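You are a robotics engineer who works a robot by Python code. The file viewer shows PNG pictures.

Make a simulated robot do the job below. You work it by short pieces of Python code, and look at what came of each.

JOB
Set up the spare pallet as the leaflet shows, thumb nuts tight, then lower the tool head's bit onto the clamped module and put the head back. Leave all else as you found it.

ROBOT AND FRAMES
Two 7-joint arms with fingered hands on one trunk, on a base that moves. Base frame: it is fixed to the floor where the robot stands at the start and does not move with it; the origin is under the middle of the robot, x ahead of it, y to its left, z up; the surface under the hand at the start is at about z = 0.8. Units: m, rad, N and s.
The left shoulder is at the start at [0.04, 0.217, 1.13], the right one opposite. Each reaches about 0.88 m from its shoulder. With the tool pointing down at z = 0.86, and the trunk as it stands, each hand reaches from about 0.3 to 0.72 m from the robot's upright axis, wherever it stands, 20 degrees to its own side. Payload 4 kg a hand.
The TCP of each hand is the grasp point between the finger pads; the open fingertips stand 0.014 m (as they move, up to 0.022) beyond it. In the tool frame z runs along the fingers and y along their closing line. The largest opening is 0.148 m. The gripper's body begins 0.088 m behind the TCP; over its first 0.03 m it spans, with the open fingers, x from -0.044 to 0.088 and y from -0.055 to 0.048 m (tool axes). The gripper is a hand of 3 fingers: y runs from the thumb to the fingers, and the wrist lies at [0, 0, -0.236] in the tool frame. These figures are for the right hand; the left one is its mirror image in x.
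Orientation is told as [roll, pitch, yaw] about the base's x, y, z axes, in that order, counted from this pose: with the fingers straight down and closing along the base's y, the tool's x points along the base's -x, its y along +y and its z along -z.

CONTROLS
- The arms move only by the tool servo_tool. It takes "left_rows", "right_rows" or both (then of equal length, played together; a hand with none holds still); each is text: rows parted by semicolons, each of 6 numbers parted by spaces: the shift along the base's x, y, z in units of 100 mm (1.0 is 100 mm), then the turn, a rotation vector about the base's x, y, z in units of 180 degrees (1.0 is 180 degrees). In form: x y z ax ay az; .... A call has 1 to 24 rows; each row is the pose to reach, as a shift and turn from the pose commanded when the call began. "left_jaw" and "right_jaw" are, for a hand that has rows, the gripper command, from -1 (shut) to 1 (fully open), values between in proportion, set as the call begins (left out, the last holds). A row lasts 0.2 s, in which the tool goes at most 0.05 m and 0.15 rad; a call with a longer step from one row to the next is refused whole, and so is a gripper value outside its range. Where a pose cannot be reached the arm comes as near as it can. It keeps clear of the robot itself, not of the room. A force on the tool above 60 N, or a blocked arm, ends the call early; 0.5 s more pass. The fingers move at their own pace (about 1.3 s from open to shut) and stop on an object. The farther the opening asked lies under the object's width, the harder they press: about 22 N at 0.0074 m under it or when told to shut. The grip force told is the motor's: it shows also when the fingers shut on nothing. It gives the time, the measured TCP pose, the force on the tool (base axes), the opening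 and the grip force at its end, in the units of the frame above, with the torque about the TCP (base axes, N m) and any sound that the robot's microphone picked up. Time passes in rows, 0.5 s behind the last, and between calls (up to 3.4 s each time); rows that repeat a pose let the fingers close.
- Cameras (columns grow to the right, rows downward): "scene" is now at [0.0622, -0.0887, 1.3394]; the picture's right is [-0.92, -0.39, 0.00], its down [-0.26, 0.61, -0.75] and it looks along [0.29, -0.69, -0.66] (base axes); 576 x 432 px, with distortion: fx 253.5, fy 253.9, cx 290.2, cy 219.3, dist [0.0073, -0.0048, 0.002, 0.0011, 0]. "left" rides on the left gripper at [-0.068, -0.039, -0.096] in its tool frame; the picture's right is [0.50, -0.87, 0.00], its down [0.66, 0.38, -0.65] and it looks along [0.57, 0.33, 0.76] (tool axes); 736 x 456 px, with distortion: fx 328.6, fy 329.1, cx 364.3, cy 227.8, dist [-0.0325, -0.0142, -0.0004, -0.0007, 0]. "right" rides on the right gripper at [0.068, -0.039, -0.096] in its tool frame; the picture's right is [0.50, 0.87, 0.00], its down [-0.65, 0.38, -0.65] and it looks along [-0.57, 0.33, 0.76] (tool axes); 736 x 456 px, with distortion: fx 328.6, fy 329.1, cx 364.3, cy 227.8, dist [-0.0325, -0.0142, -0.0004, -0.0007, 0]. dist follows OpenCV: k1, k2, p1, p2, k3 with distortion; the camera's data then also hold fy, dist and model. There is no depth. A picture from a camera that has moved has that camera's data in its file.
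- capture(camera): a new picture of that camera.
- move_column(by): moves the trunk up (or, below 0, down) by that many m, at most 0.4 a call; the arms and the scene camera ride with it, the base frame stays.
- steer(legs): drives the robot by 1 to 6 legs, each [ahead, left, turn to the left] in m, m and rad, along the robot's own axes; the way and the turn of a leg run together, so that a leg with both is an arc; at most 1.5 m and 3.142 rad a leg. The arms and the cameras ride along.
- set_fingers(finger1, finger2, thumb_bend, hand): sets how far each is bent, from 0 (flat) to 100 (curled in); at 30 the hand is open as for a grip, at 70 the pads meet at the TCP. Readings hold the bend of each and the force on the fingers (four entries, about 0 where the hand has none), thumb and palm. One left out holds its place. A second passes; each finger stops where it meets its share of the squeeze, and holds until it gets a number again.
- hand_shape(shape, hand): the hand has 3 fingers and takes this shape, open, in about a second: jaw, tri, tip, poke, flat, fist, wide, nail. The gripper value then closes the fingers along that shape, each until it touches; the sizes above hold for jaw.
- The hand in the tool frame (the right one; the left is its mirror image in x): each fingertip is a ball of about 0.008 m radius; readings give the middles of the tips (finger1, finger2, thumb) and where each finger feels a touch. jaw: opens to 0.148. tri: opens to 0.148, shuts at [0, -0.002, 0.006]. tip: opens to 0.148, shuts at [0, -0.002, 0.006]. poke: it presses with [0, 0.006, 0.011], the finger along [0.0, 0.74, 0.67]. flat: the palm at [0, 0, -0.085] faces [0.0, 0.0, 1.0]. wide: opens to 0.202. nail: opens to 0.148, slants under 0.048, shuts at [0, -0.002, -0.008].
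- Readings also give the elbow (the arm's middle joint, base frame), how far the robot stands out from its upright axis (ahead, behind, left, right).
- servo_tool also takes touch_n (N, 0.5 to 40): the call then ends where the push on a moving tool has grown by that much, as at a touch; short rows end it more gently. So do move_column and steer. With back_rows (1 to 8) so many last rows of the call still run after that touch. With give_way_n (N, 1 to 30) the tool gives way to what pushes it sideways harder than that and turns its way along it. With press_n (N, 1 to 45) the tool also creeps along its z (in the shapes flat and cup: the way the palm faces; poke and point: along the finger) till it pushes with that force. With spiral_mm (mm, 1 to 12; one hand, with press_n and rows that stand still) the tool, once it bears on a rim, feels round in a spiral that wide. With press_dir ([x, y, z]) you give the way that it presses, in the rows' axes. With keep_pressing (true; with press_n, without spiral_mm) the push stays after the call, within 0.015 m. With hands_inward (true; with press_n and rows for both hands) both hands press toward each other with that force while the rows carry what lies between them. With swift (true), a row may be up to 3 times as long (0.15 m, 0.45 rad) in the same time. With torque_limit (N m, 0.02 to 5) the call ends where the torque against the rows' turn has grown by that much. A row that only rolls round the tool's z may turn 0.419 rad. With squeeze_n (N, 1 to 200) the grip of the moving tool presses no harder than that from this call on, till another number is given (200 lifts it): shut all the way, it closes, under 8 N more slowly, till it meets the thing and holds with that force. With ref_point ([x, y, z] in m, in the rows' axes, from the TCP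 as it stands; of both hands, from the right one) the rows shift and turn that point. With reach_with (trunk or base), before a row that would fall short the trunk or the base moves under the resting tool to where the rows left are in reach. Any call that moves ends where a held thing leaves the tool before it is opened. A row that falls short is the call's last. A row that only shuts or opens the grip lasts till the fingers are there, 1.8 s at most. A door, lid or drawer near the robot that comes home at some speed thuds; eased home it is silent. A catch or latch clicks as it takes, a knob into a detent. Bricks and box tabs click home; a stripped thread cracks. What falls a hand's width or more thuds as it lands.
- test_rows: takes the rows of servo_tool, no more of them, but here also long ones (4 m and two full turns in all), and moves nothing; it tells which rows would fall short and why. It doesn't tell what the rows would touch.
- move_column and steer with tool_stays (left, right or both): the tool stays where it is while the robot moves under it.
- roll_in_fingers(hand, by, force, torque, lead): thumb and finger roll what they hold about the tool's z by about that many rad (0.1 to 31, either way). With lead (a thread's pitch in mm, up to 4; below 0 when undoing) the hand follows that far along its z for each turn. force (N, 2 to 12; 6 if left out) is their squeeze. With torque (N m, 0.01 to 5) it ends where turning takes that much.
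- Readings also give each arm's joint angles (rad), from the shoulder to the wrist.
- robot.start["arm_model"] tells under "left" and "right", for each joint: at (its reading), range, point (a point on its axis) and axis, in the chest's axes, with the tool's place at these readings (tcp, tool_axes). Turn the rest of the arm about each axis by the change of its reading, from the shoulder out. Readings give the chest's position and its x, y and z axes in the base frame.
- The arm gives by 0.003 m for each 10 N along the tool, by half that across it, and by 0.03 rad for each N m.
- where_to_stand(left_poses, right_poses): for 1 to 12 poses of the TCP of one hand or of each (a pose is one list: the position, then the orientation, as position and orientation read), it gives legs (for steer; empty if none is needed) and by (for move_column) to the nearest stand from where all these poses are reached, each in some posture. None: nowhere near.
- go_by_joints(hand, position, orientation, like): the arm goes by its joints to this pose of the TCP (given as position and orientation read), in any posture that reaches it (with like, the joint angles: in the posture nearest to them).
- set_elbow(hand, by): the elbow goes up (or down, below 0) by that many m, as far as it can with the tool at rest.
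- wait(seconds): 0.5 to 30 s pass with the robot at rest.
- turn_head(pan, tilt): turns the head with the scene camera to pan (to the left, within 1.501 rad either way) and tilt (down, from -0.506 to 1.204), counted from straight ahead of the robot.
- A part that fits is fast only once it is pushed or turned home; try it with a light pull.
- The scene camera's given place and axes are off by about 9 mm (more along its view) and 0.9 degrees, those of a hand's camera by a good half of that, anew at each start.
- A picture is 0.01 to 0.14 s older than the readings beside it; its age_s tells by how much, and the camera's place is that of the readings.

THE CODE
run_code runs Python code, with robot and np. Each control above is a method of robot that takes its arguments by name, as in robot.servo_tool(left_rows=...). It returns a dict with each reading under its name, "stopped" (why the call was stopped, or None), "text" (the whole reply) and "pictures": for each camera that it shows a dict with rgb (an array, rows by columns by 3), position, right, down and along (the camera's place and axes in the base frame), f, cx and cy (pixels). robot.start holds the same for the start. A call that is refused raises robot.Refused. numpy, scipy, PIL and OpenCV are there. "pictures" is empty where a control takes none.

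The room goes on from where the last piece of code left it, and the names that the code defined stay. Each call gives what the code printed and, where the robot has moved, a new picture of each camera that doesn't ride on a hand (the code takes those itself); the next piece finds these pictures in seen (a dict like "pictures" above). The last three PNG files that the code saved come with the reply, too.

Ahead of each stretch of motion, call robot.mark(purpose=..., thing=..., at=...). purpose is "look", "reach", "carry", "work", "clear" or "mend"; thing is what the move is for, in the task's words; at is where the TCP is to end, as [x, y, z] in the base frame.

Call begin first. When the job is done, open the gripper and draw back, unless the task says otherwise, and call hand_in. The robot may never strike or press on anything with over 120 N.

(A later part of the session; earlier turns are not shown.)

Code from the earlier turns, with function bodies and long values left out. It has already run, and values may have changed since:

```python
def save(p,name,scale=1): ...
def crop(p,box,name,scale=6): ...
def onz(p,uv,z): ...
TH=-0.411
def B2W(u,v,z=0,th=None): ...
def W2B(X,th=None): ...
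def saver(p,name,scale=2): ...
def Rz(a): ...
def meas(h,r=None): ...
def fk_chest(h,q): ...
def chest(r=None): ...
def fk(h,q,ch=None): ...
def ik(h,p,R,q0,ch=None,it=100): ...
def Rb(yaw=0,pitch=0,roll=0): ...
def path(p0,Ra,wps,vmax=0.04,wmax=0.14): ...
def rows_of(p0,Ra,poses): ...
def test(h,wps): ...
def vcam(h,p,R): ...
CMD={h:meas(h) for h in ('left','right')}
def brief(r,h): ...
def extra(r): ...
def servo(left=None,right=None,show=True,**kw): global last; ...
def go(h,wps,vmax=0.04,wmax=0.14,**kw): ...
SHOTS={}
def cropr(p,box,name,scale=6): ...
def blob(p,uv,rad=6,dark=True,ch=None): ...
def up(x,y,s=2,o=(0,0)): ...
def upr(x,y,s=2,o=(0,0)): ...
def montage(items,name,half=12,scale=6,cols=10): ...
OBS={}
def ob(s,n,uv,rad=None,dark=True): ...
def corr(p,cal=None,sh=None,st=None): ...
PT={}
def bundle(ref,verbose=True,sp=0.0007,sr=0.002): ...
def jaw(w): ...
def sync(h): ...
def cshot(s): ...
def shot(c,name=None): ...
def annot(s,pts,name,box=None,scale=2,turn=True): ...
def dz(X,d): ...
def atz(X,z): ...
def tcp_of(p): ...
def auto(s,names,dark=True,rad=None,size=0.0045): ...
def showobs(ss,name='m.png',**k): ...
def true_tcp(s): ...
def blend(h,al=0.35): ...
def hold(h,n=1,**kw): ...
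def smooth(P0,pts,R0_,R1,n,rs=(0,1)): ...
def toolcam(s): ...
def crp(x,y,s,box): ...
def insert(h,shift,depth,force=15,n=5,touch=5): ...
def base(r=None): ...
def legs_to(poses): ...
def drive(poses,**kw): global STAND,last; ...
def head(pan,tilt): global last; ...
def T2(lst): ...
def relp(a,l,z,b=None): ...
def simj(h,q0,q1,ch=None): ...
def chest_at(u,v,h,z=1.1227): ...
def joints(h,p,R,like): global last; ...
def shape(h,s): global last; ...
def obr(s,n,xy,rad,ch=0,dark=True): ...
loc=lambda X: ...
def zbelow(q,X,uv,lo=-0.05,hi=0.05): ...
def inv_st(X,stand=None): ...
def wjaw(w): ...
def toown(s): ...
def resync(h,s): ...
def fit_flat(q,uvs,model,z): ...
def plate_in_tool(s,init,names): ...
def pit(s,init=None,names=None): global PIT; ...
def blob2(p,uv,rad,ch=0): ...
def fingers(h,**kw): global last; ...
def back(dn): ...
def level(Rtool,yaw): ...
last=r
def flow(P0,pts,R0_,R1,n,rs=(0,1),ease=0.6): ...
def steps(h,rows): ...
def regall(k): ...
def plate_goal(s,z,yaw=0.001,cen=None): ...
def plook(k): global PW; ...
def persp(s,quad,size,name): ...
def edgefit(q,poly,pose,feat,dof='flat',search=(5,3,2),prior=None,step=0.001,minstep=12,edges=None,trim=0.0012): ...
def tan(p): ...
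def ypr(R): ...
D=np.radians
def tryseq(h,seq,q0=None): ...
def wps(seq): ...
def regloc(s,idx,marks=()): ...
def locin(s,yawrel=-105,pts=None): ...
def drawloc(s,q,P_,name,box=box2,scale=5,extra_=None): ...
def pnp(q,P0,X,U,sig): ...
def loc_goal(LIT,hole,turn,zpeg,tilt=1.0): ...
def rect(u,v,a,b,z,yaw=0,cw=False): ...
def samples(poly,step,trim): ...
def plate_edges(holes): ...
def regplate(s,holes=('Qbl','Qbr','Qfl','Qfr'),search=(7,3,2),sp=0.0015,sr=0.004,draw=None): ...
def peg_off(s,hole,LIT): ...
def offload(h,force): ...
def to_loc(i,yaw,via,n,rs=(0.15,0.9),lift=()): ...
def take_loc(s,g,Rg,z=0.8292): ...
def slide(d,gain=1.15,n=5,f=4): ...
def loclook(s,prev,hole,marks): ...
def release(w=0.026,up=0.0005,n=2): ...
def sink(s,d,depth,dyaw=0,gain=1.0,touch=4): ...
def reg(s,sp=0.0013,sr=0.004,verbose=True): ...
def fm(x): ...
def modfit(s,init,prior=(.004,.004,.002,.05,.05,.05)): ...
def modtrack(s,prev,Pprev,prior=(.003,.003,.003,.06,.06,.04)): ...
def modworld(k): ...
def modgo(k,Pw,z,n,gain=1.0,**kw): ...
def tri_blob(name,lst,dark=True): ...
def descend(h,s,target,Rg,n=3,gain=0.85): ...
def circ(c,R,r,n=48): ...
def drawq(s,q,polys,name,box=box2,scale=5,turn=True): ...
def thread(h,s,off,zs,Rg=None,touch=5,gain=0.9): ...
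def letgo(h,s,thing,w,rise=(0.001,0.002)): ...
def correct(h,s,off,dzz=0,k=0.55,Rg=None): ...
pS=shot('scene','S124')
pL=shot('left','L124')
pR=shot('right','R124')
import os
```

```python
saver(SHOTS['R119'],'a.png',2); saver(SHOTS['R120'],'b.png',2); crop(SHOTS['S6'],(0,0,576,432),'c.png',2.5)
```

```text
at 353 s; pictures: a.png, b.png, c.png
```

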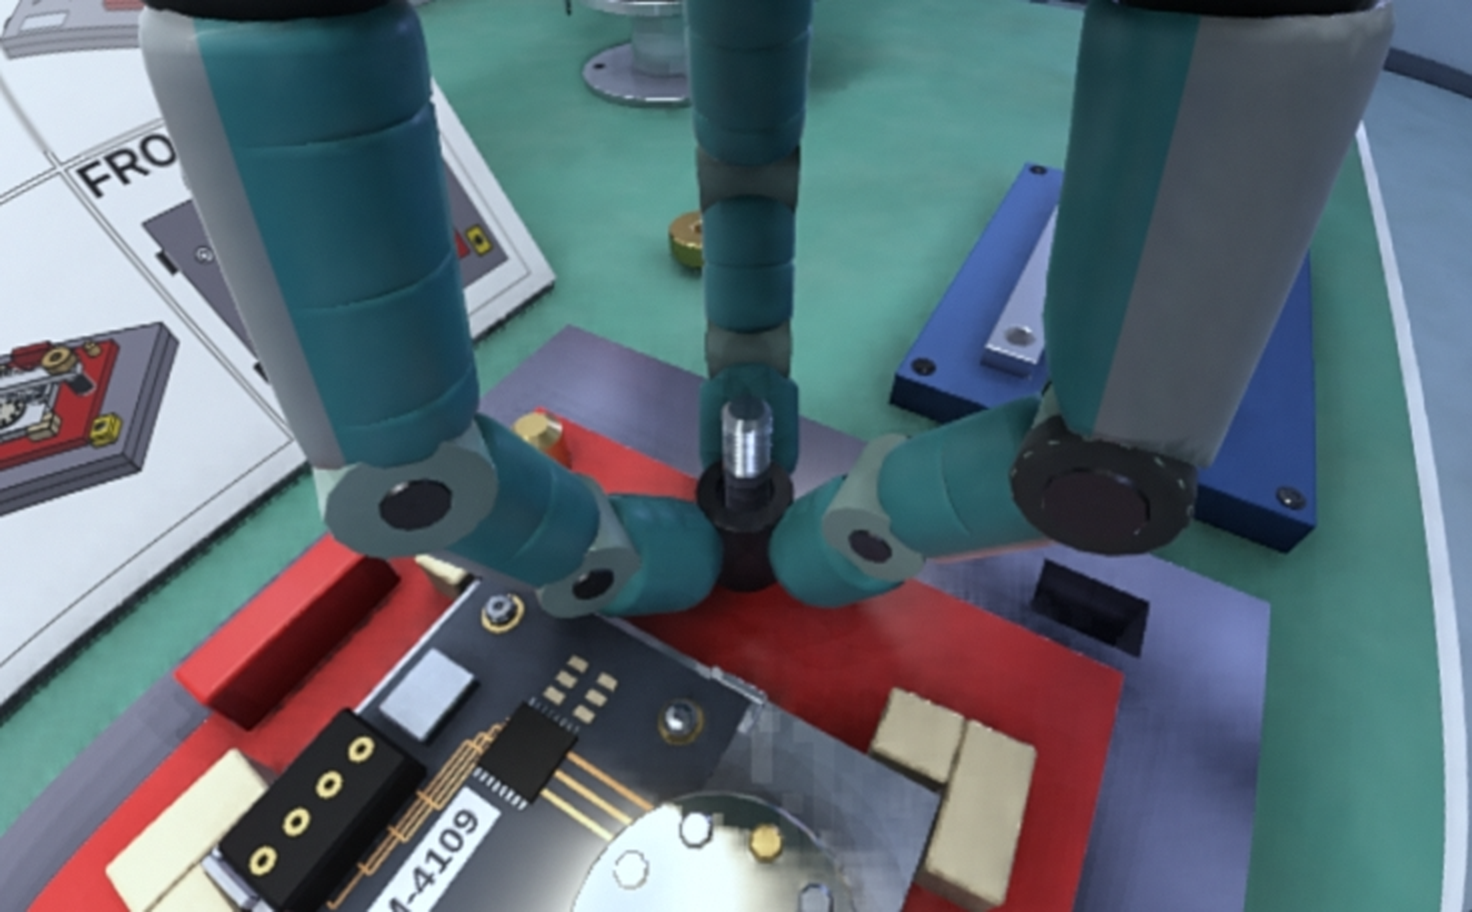

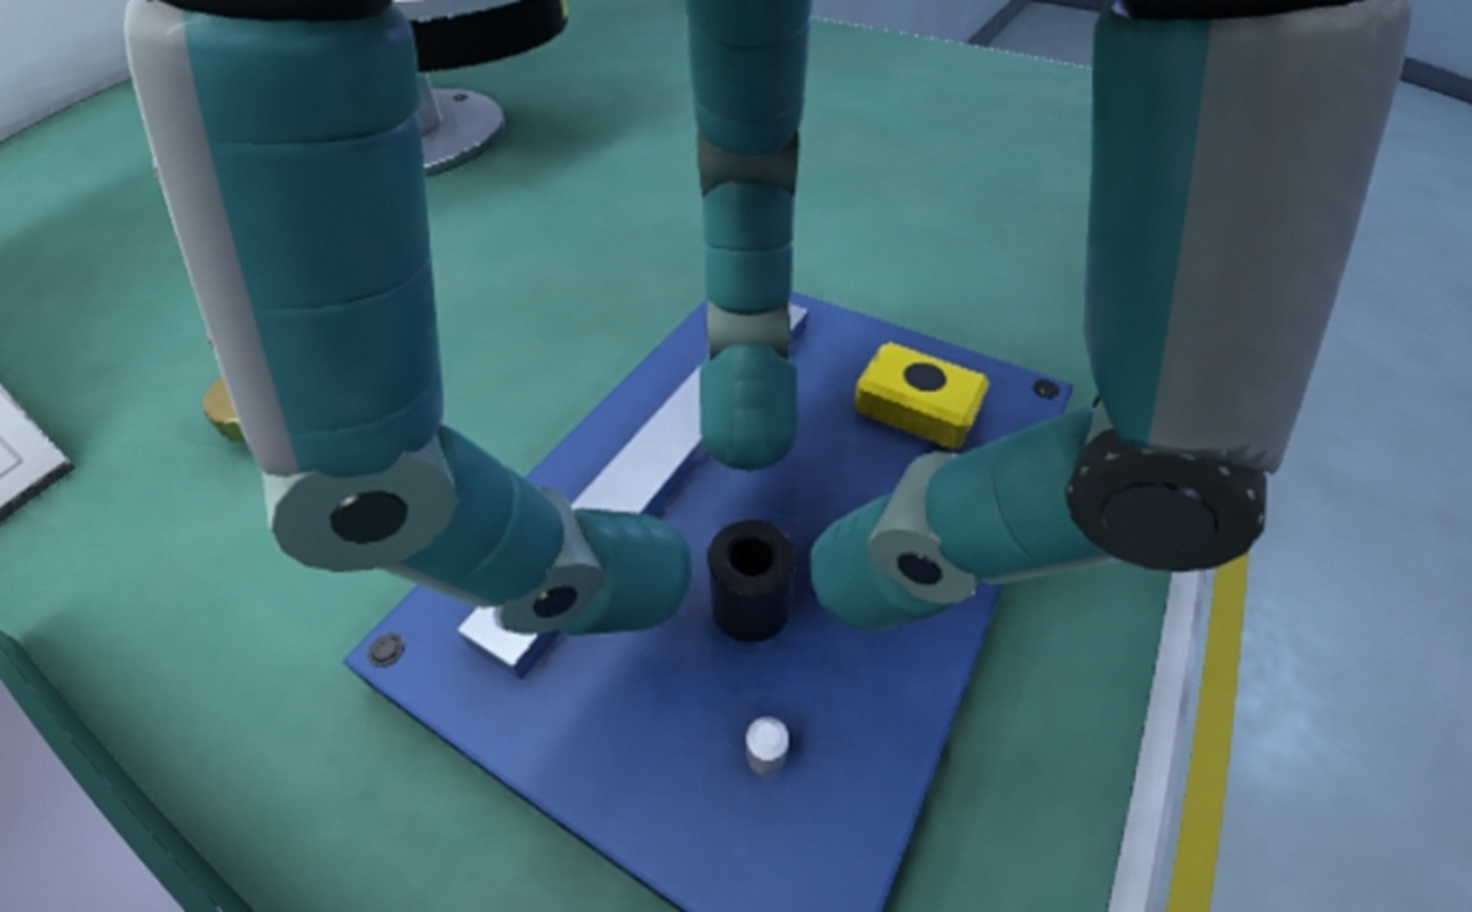

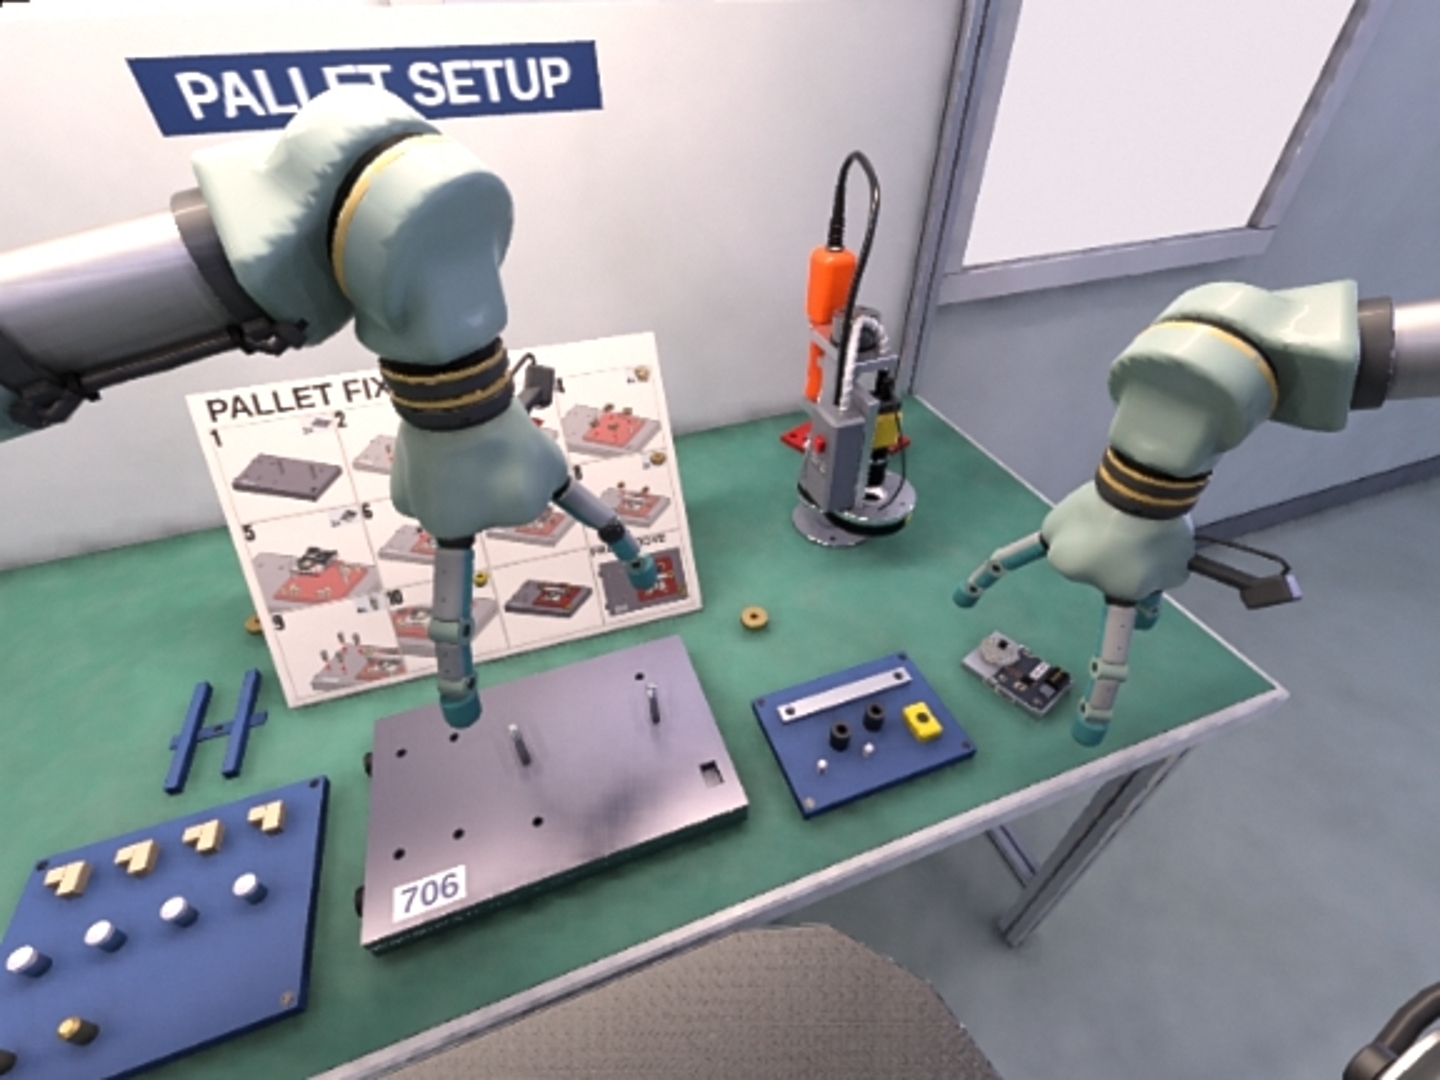

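```python
R21=Rb(D(210))
r=letgo('right','R123','spacer',0.027)
c,Rr=CMD['right']
tgt=B2W(0.5937,-0.398,0.850)
robot.mark(purpose='reach',thing='clamp bar',at=list(map(float,atz(tgt,0.828))))
rows=[(dz(c,0.012),Rr),(dz(c,0.030),Rr)]
r=servo(right=rows,show=False)
c,Rr=CMD['right']
rows=flow(c,[B2W(0.625,-0.135,0.918),B2W(0.615,-0.23,0.922),B2W(0.598,-0.36,0.89),tgt],Rr,R21,13,rs=(0.05,0.85))
print(steps('right',rows))
r=servo(right=rows+[rows[-1]],right_jaw=wjaw(0.041))
p=shot('right','R125'); saver(p,'a.png',2)
p=shot('left','L125'); cropr(p,(380,0,580,150),'b.png',6)
```

```text
(np.float64(0.03338505522973128), np.float64(0.11561164386927586))
right B=[ 0.5985 -0.398   0.8483] rpy=[-0.003 -0.004 -2.619] F=[ 0.5 -0.2  0.6] M=[-0.01  0.02  0.01] w=0.0409 g=0.0 ff=[0.0, 0.0, 0.0, 0.0, 0.1, 0.1] q=[ 1.76  0.86 -1.96  2.09 -2.03  1.54 -1.34]
  t=358.3 stopped=None right joints allow a turn about the tool's z of: [4.887, -1.745]
at 358 s; pictures: scene, a.png, b.png
```

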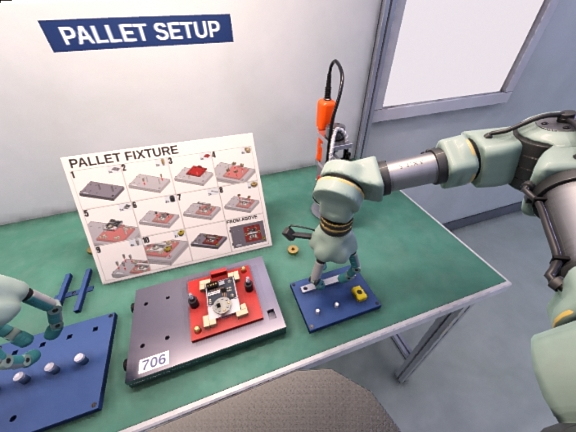

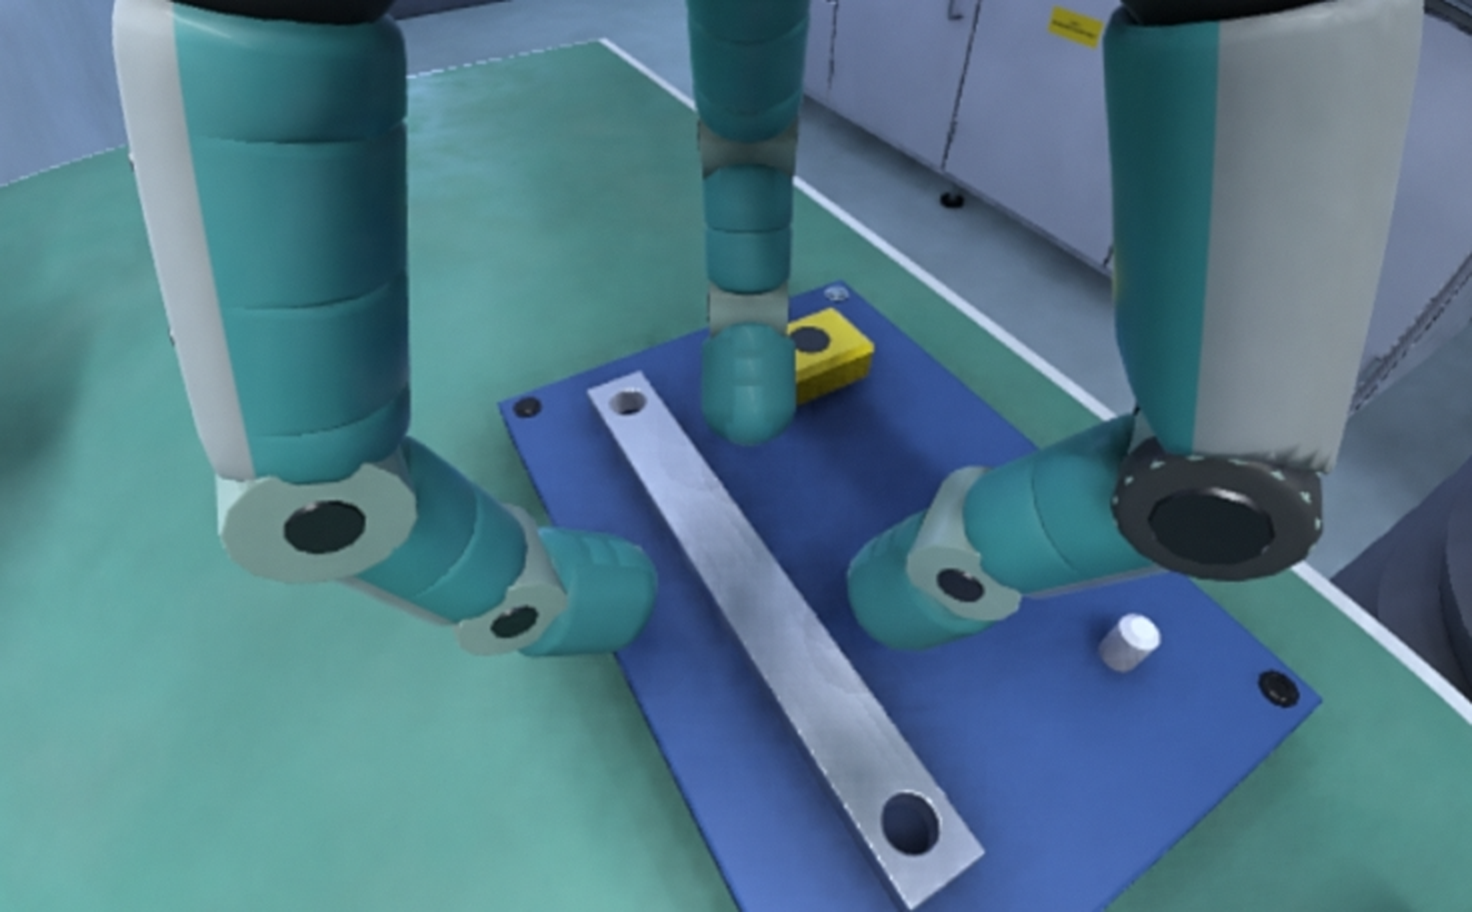

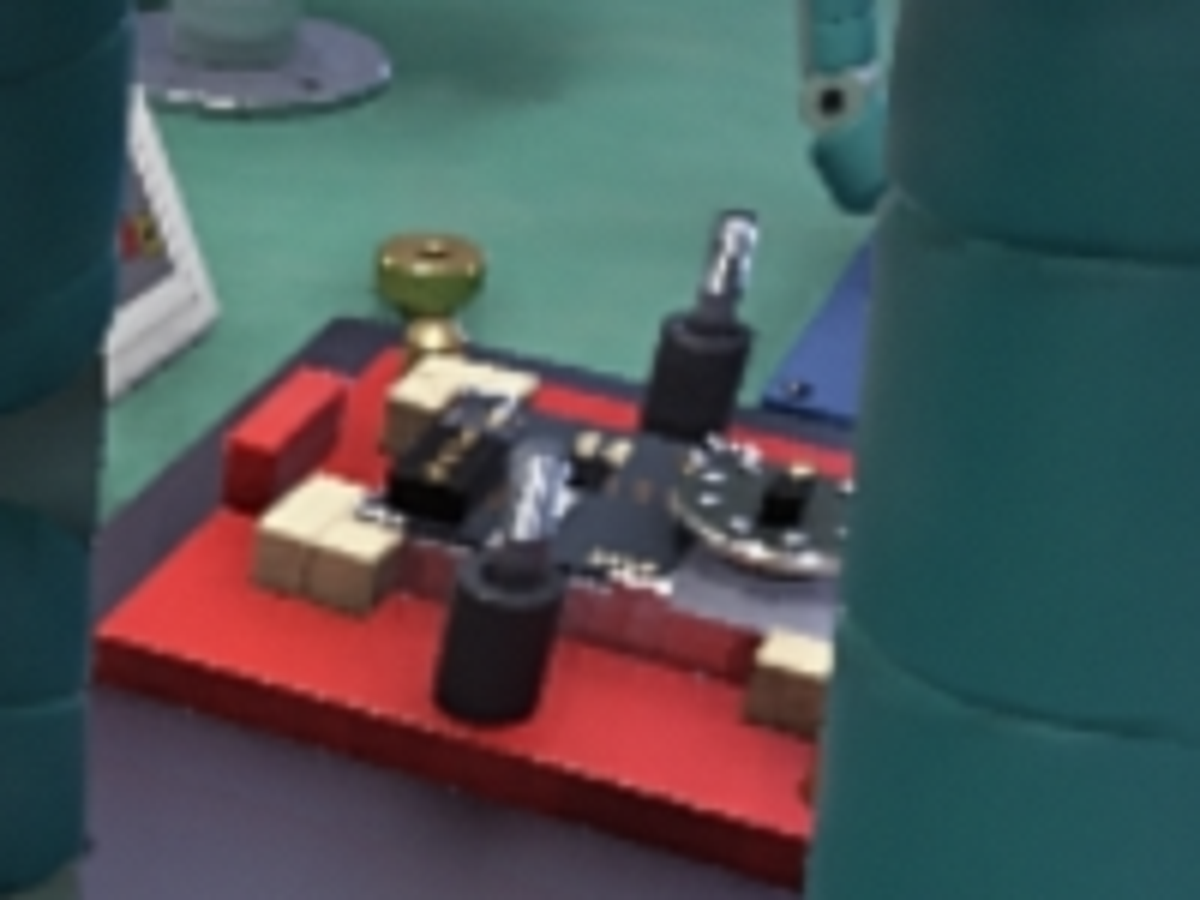

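```python
s='R125'
ob(s,'RbR',upr(527,407),8); ob(s,'RfL',upr(1278,688),12)
OBS[(s,'RfR')]=upr(836,293)
reg(s)
q=cshot(s)
hl=upr(910,822); hr=upr(627,401)
for nm,uv in [('bL',hl),('bR',hr),('c1',upr(587,391)),('c2',upr(640,371)),('c3',upr(985,853)),('c4',upr(911,906))]:
    print(nm,W2B(onz(q,uv,0.822)))
annot(s,{'bL':circ(PT['bL'],Rz(TH),0.0047),'bR':circ(PT['bR'],Rz(TH),0.0047),'o':np.r_[rect(0.5992,-0.4022,0.008,0.068,0.822),rect(0.5992,-0.4022,0.008,0.068,0.822)[:1]]},'a.png',(230,130,530,456),4)
p=shot('scene','S125'); crop(p,(55,125,285,290),'b.png',6)
```

```text
R125 shift [-1.6  0.   0.4  0.7 -2.1 -0.5] res {'RbR': [-0.2, 0.3], 'RfL': [-0.1, 0.0], 'RfR': [0.3, -0.3]} tcp [ 0.5971 -0.3984  0.8482]
bL [ 0.5987 -0.3447  0.822 ]
bR [ 0.5988 -0.4605  0.822 ]
c1 [ 0.6066 -0.4695  0.822 ]
c2 [ 0.5909 -0.4696  0.822 ]
c3 [ 0.5912 -0.3347  0.822 ]
c4 [ 0.6063 -0.3352  0.822 ]
at 358 s; pictures: a.png, b.png
```

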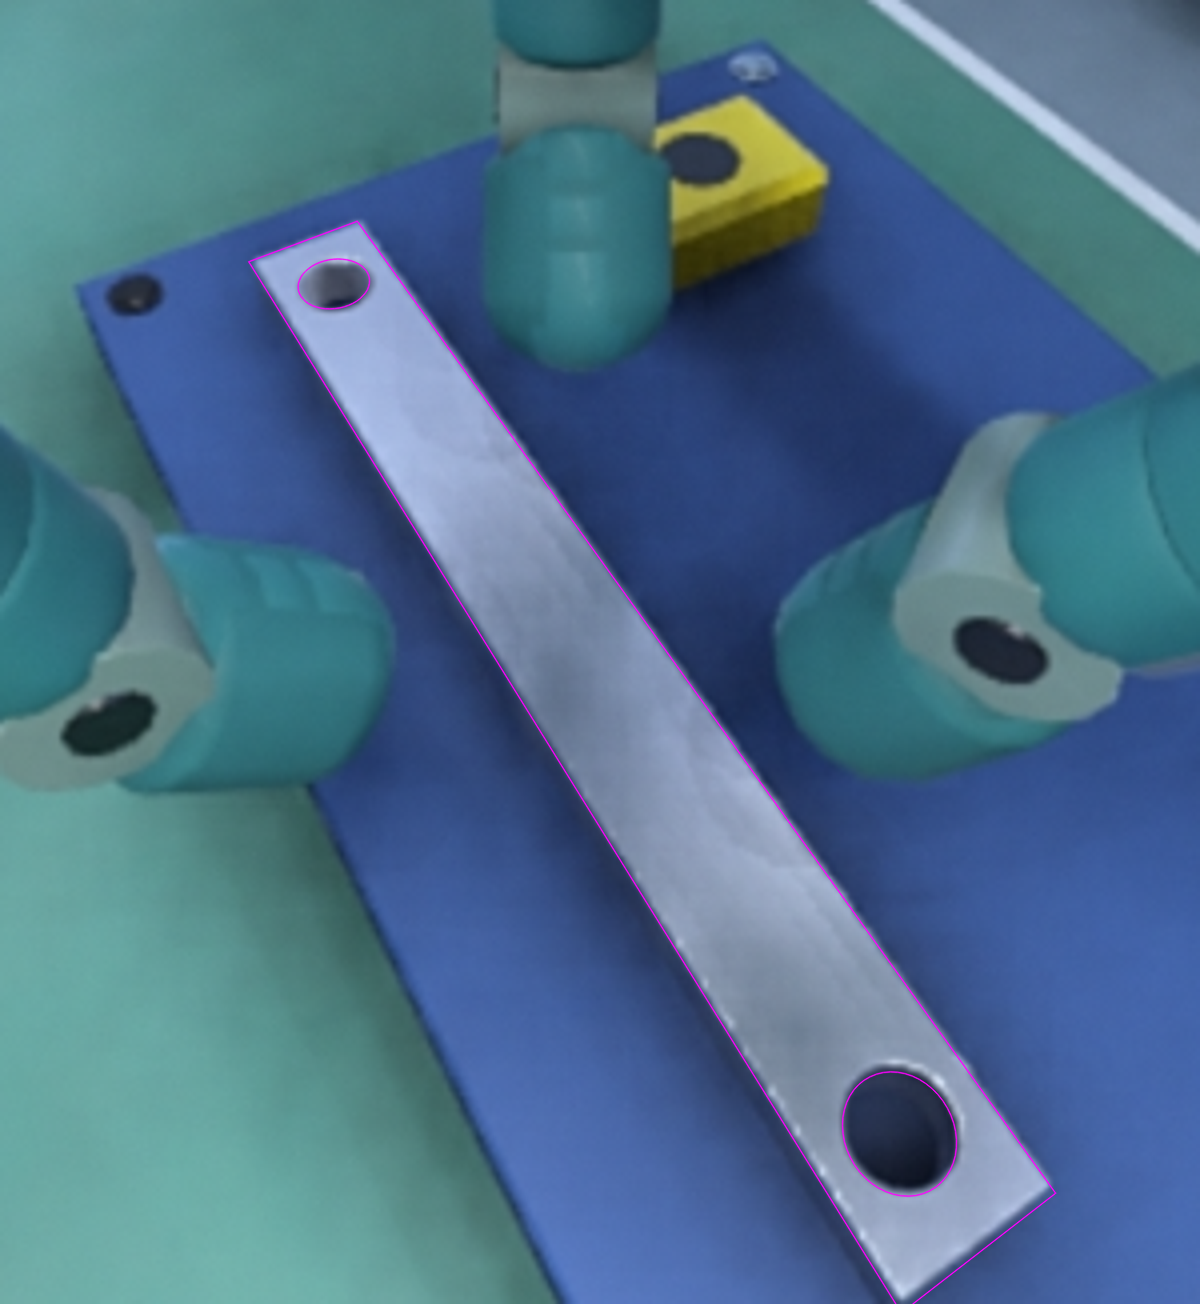

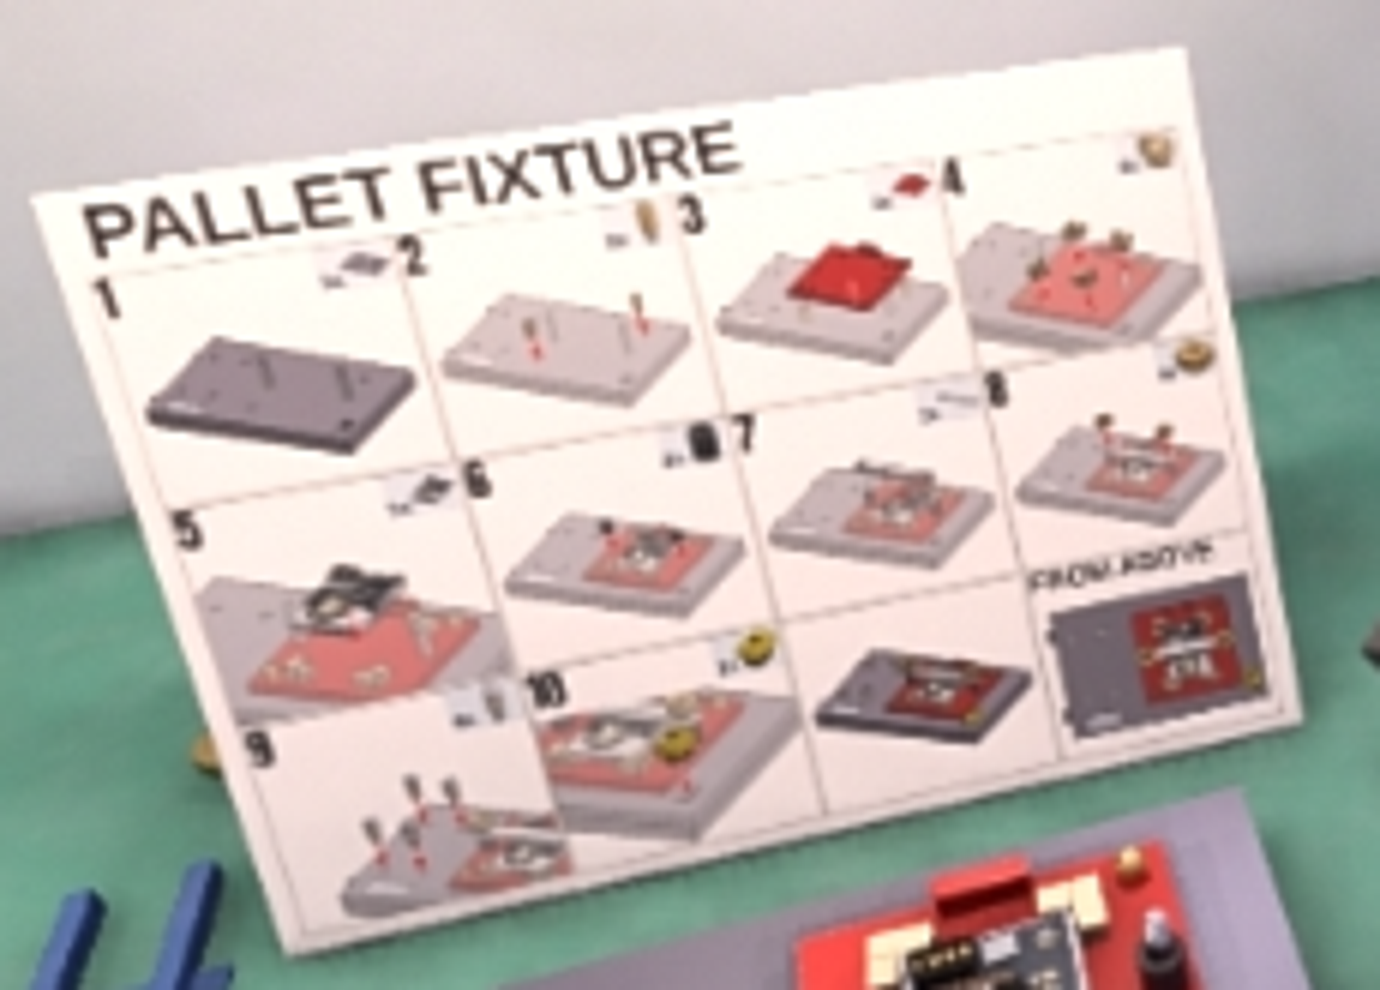

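```python
a,Ra=toown('R125'); off=a-B2W(0.5935,-0.398,a[2])
p1,Rg=correct('right','R125',off,k=0.45,Rg=R21)
rows=[(atz(p1,z),R21) for z in (0.843,0.837,0.833,0.830,0.828,0.8265,0.825)]
r=servo(right=rows,touch_n=3)
p=shot('right','R126'); saver(p,'a.png',2)
```

```text
lag [-3.4  0.4  0. ]
right B=[ 0.5925 -0.3964  0.8292] rpy=[ 0.005 -0.001 -2.62 ] F=[0.3 0.1 1.1] M=[-0.01 -0.04 -0.02] w=0.0409 g=0.1 ff=[0.6, 0.0, 0.0, 0.0, 0.2, 0.2] q=[ 1.72  0.86 -1.98  2.1  -2.08  1.51 -1.29]
  t=360.2 stopped=stopped in row 7 (right hand): the force on the tool changed by as much as was asked; the commanded pose now lies on the row's line, as far along as the tool got right joints allow a turn about the tool's z of: [4.887, -1.745] | stopped in row 7 (right hand): the force on the tool changed by as much as was asked; the commanded pose now lies on the row's line, as far along as the tool got
at 360 s; pictures: scene, a.png
```

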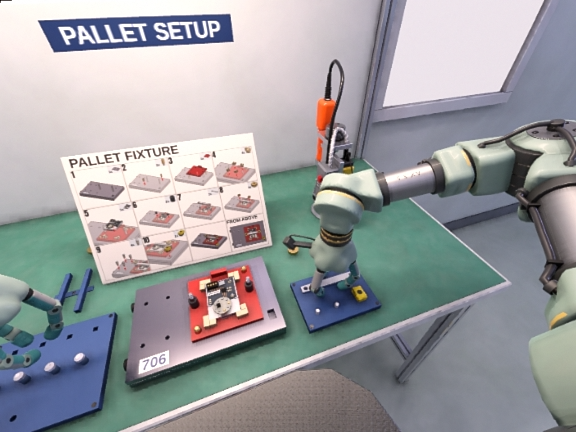

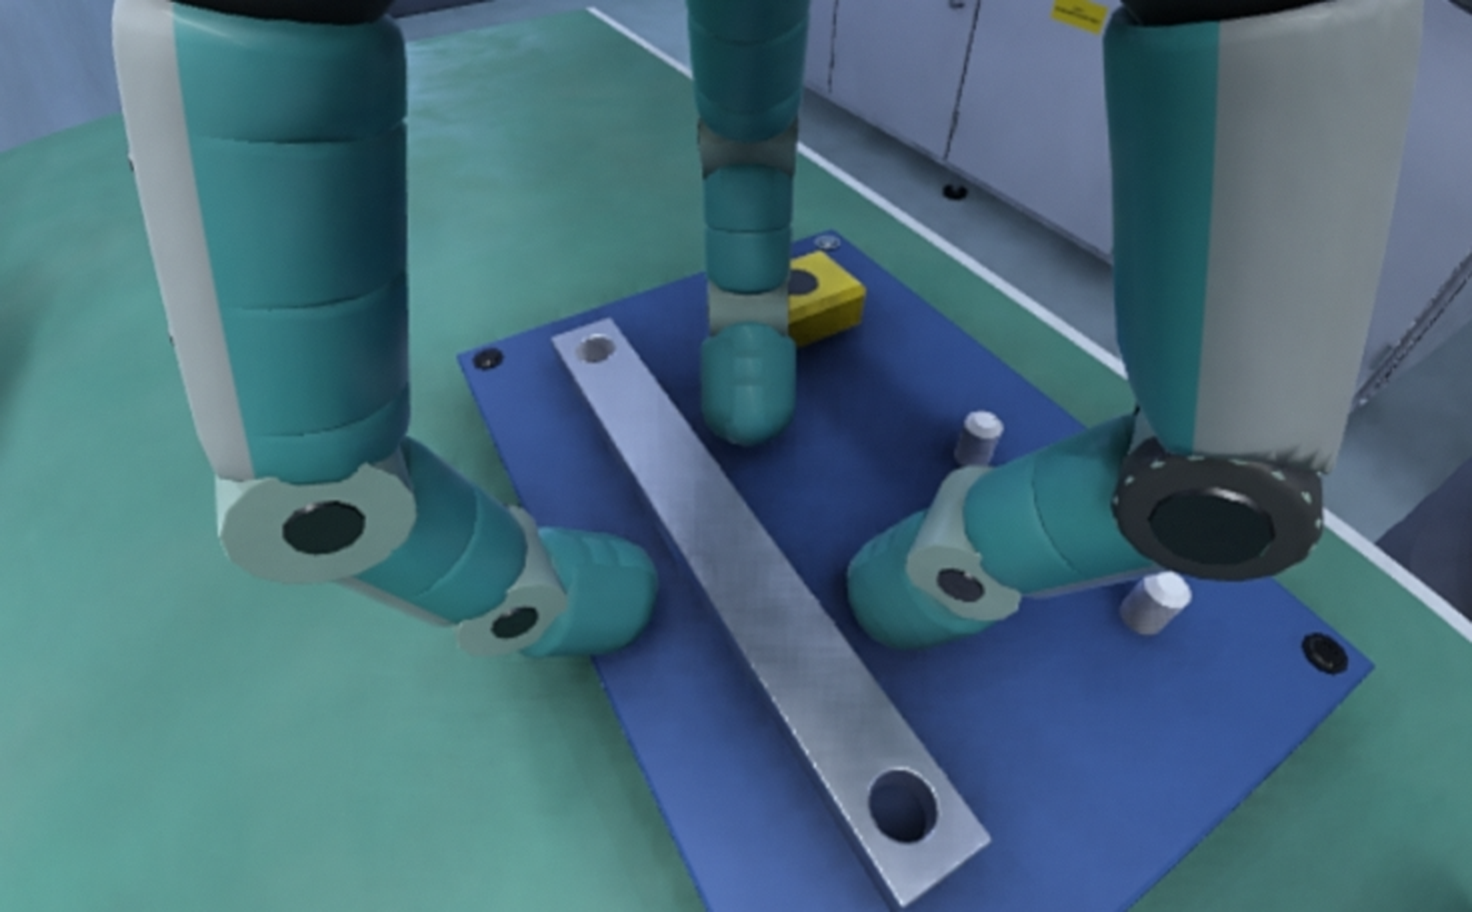

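```python
s='R126'
ob(s,'RbR',upr(487,358),8); ob(s,'RfL',upr(1325,653),13)
OBS[(s,'RfR')]=upr(827,242)
reg(s)
q=cshot(s)
for nm,uv in [('bL',upr(902,805)),('bR',upr(595,348)),('c1',upr(553,337)),('c2',upr(610,318)),('c3',upr(990,839)),('c4',upr(903,903))]:
    print(nm,W2B(onz(q,uv,0.822)))
a,Ra=true_tcp(s)
for t in last['right_fingertips']: print(W2B(a+Ra@np.array(t)))
print(last['right_fingertips'],last.get('right_touch'))
```

```text
R126 shift [-1.9  0.6  0.2  0.3 -2.7 -2. ] res {'RbR': [-0.2, 0.3], 'RfL': [-0.1, -0.0], 'RfR': [0.3, -0.3]} tcp [ 0.5918 -0.3974  0.8286]
bL [ 0.5991 -0.3447  0.822 ]
bR [ 0.5987 -0.4605  0.822 ]
c1 [ 0.6061 -0.4699  0.822 ]
c2 [ 0.591  -0.4696  0.822 ]
c3 [ 0.5914 -0.335   0.822 ]
c4 [ 0.6065 -0.3353  0.822 ]
[ 0.6196 -0.3976  0.8225]
[ 0.5776 -0.4218  0.8225]
[ 0.5783 -0.3732  0.8231]
[[0.0239, 0.014, 0.0062], [-0.0245, 0.0141, 0.0061], [0.0003, -0.0277, 0.0055]] [[0.0245, 0.0121, 0.0153], None, None]
at 360 s; pictures: none, as the robot has not moved
```

```python
c,Rr=CMD['right']
c2=c+B2W(0.0012,0,0)
r=servo(right=[(c2,Rr),(c2,Rr)],right_jaw=-1,squeeze_n=14,press_n=3)
print(last['right_fingertips'],last.get('right_touch'))
p=shot('right','R127'); saver(p,'a.png',2)
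```

```text
right B=[ 0.5951 -0.3982  0.8294] rpy=[ 0.003  0.    -2.618] F=[0.3 1.  4.6] M=[ 0.03 -0.03  0.02] w=0.0182 g=0.0 ff=[4.0, 0.8, 0.1, 0.0, 2.9, 0.1] q=[ 1.72  0.86 -1.98  2.1  -2.08  1.51 -1.3 ]
  t=361.2 stopped=None right joints allow a turn about the tool's z of: [4.887, -1.745]
[[0.0167, 0.0095, 0.0057], [-0.0161, 0.0086, 0.0059], [0.0002, -0.0177, 0.0061]] [[0.014, 0.0074, 0.0119], [-0.0103, 0.0133, 0.0088], [0.0031, -0.0158, 0.0116]]
at 361 s; pictures: scene, a.png
```

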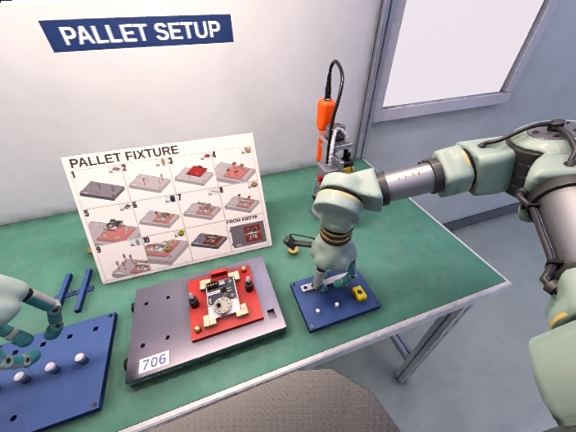

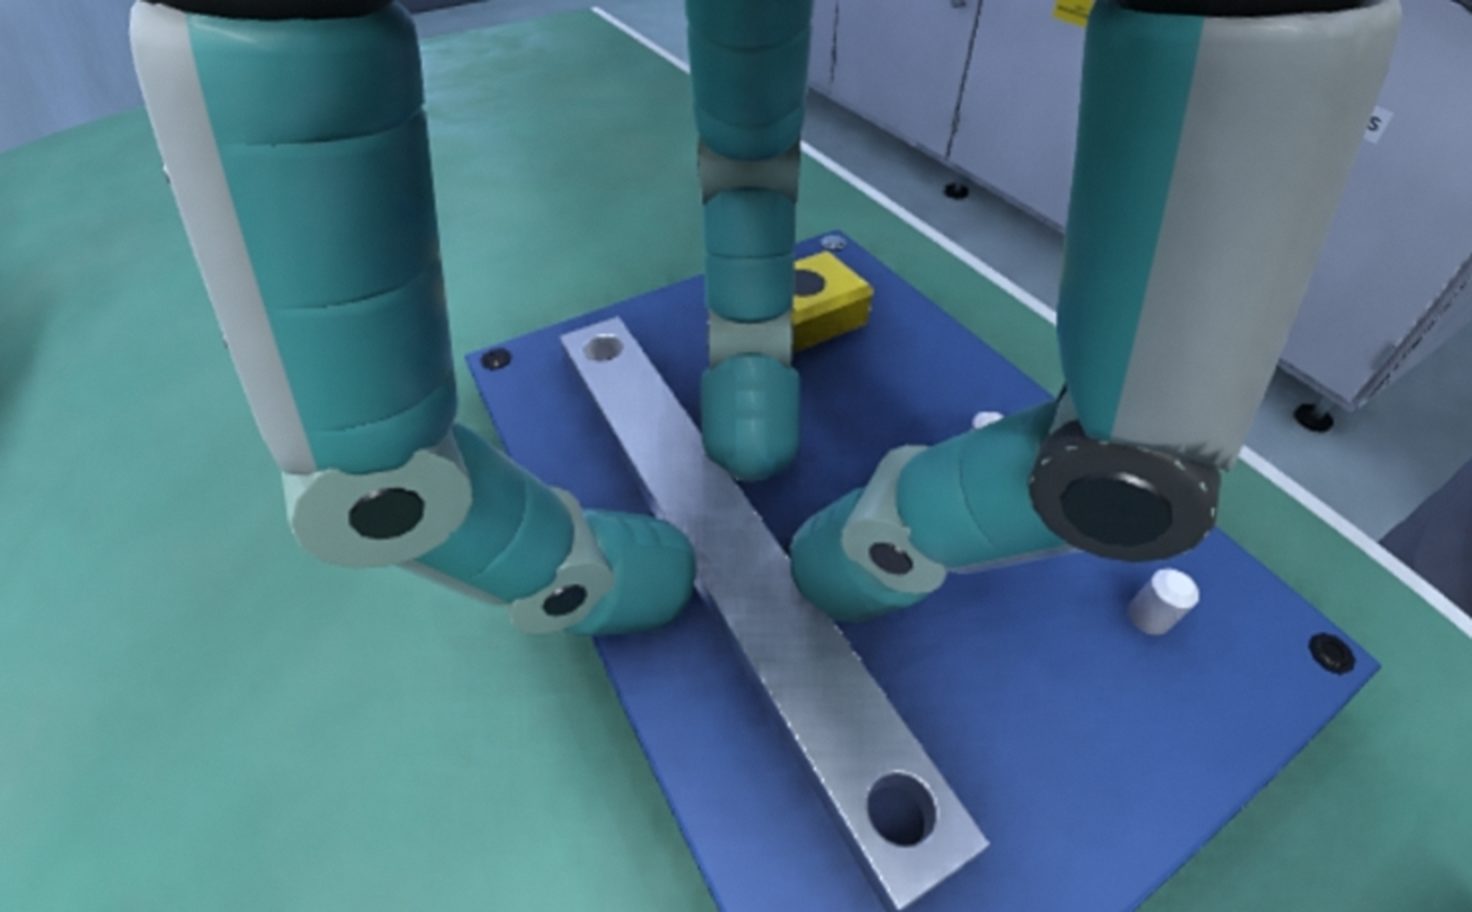

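```python
r=hold('right',1,right_jaw=-1,squeeze_n=14)
print(last['right_fingertips'],last.get('right_touch'))
p=shot('right','R128'); saver(p,'a.png',2)
```

```text
right B=[ 0.5946 -0.3997  0.8287] rpy=[ 0.005 -0.002 -2.621] F=[-1.8 -2.6  5.9] M=[-0.05  0.07  0.01] w=0.0177 g=5.6 ff=[1.0, 7.4, 0.0, 0.0, 0.1, 0.0] q=[ 1.72  0.86 -1.98  2.1  -2.08  1.51 -1.3 ]
  t=362.1 stopped=None right joints allow a turn about the tool's z of: [4.887, -1.745]
[[0.02, 0.0109, 0.006], [-0.0085, 0.0038, 0.0074], [0.0, -0.0191, 0.0056]] [[0.0145, 0.0086, 0.0081], [-0.006, 0.0063, 0.0126], None]
at 362 s; pictures: scene, a.png
```

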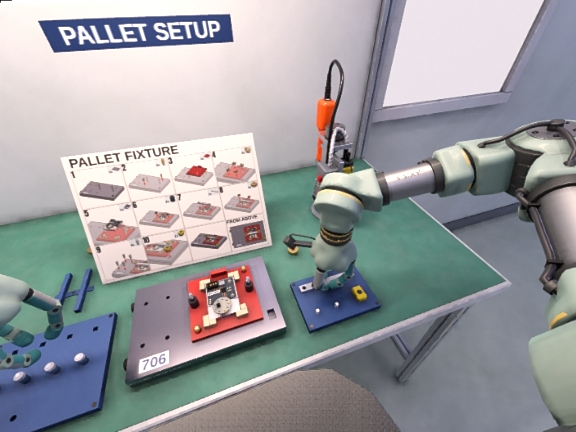

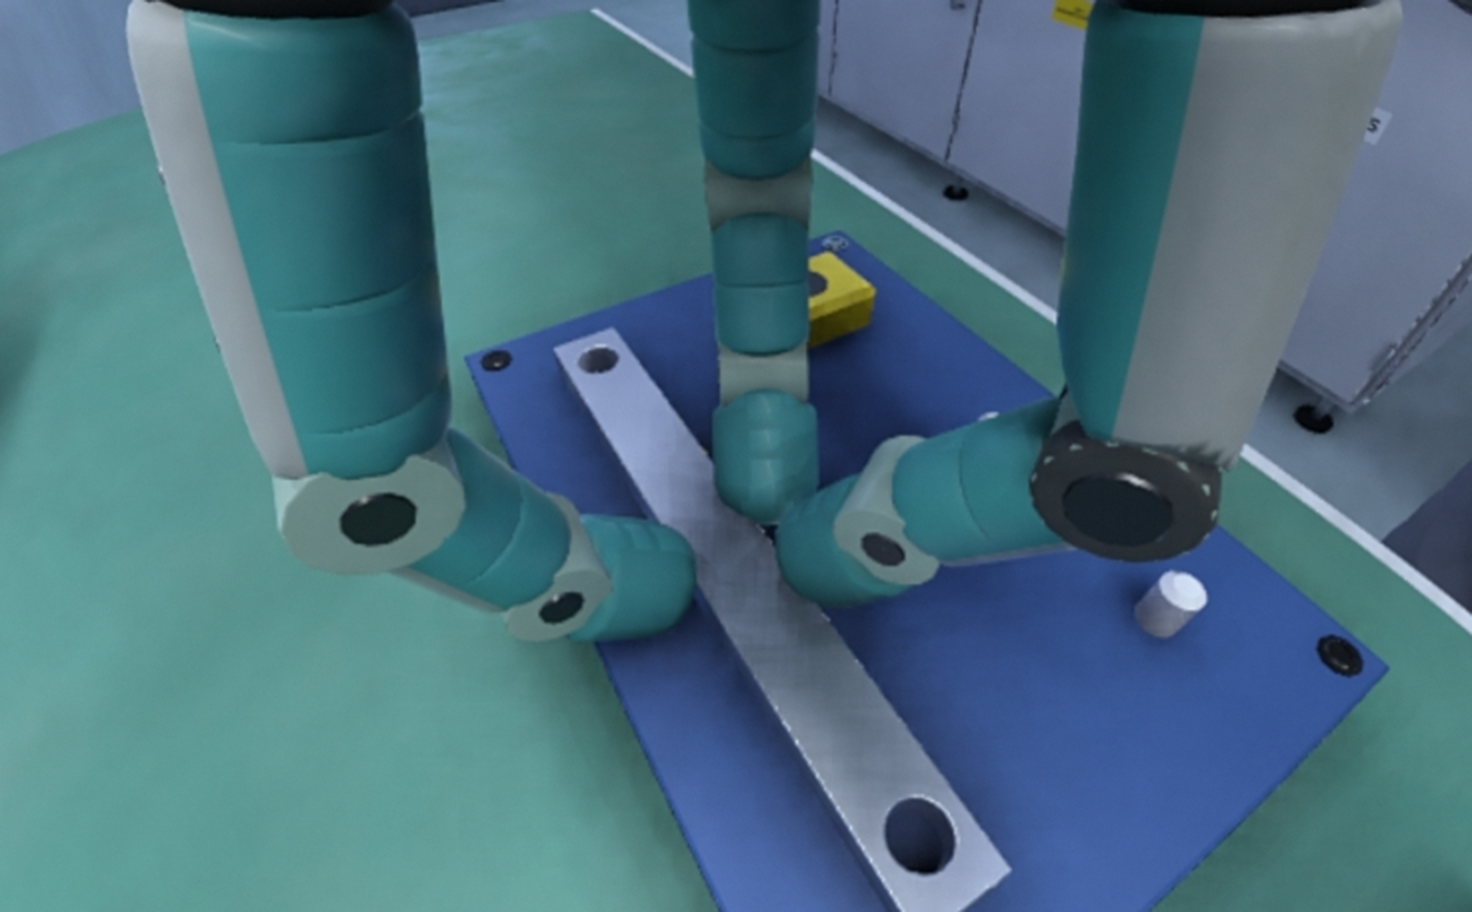

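```python
last=robot.wait(seconds=0.5); print(brief(last,'right')); print(last['right_fingertips'],last.get('right_touch'),last['right_bend'])
s='R129'; p=shot('right',s); saver(p,'a.png',2)
for s in ['R128','R129']:
    ob(s,'RbR',upr(496,360),8); ob(s,'RfL',upr(1339,655),13)
    OBS[(s,'RfR')]=upr(834,243)
    reg(s)
s='R128'; q=cshot(s)
for nm,uv in [('bL',upr(920,835)),('bR',upr(598,359)),('c1',upr(555,349)),('c2',upr(612,328)),('c3',upr(1010,870))]:
    print(nm,W2B(onz(q,uv,0.822)))
a,Ra=true_tcp('R129')
for t in last['right_fingertips']: print(W2B(a+Ra@np.array(t)))
p=shot('scene','S129'); crop(p,(280,240,400,340),'b.png',10)
```

```text
right B=[ 0.5954 -0.3998  0.8291] rpy=[ 0.008  0.    -2.619] F=[ 1.  -0.5  4. ] M=[ 0.02 -0.01  0.02] w=0.0165 g=14.1 ff=[12.1, 13.8, 0.0, 0.0, 0.1, 0.0] q=[ 1.72  0.86 -1.98  2.1  -2.08  1.51 -1.3 ]
[[0.0166, 0.009, 0.0053], [-0.0062, -0.0015, 0.0039], [0.0001, -0.0111, 0.0027]] [[0.0131, 0.0074, 0.0071], [-0.0033, -0.0024, 0.0069], None] [64.0, 72.0, 66.0]
R128 shift [-1.5  1.1 -0.   1.2 -2.4 -1.3] res {'RbR': [-0.1, 0.2], 'RfL': [-0.1, 0.0], 'RfR': [0.1, -0.3]} tcp [ 0.5934 -0.3991  0.8284]
R129 shift [-1.5  1.2 -0.   0.7 -1.7 -1.6] res {'RbR': [0.0, 0.1], 'RfL': [-0.0, 0.1], 'RfR': [-0.1, -0.2]} tcp [ 0.5937 -0.3988  0.8287]
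bL [ 0.601  -0.3421  0.822 ]
bR [ 0.6012 -0.458   0.822 ]
c1 [ 0.6087 -0.4669  0.822 ]
c2 [ 0.5937 -0.4672  0.822 ]
c3 [ 0.5934 -0.3325  0.822 ]
[ 0.6126 -0.3983  0.8235]
[ 0.5876 -0.4006  0.8248]
[ 0.5883 -0.3891  0.826 ]
at 363 s; pictures: scene, a.png, b.png
```

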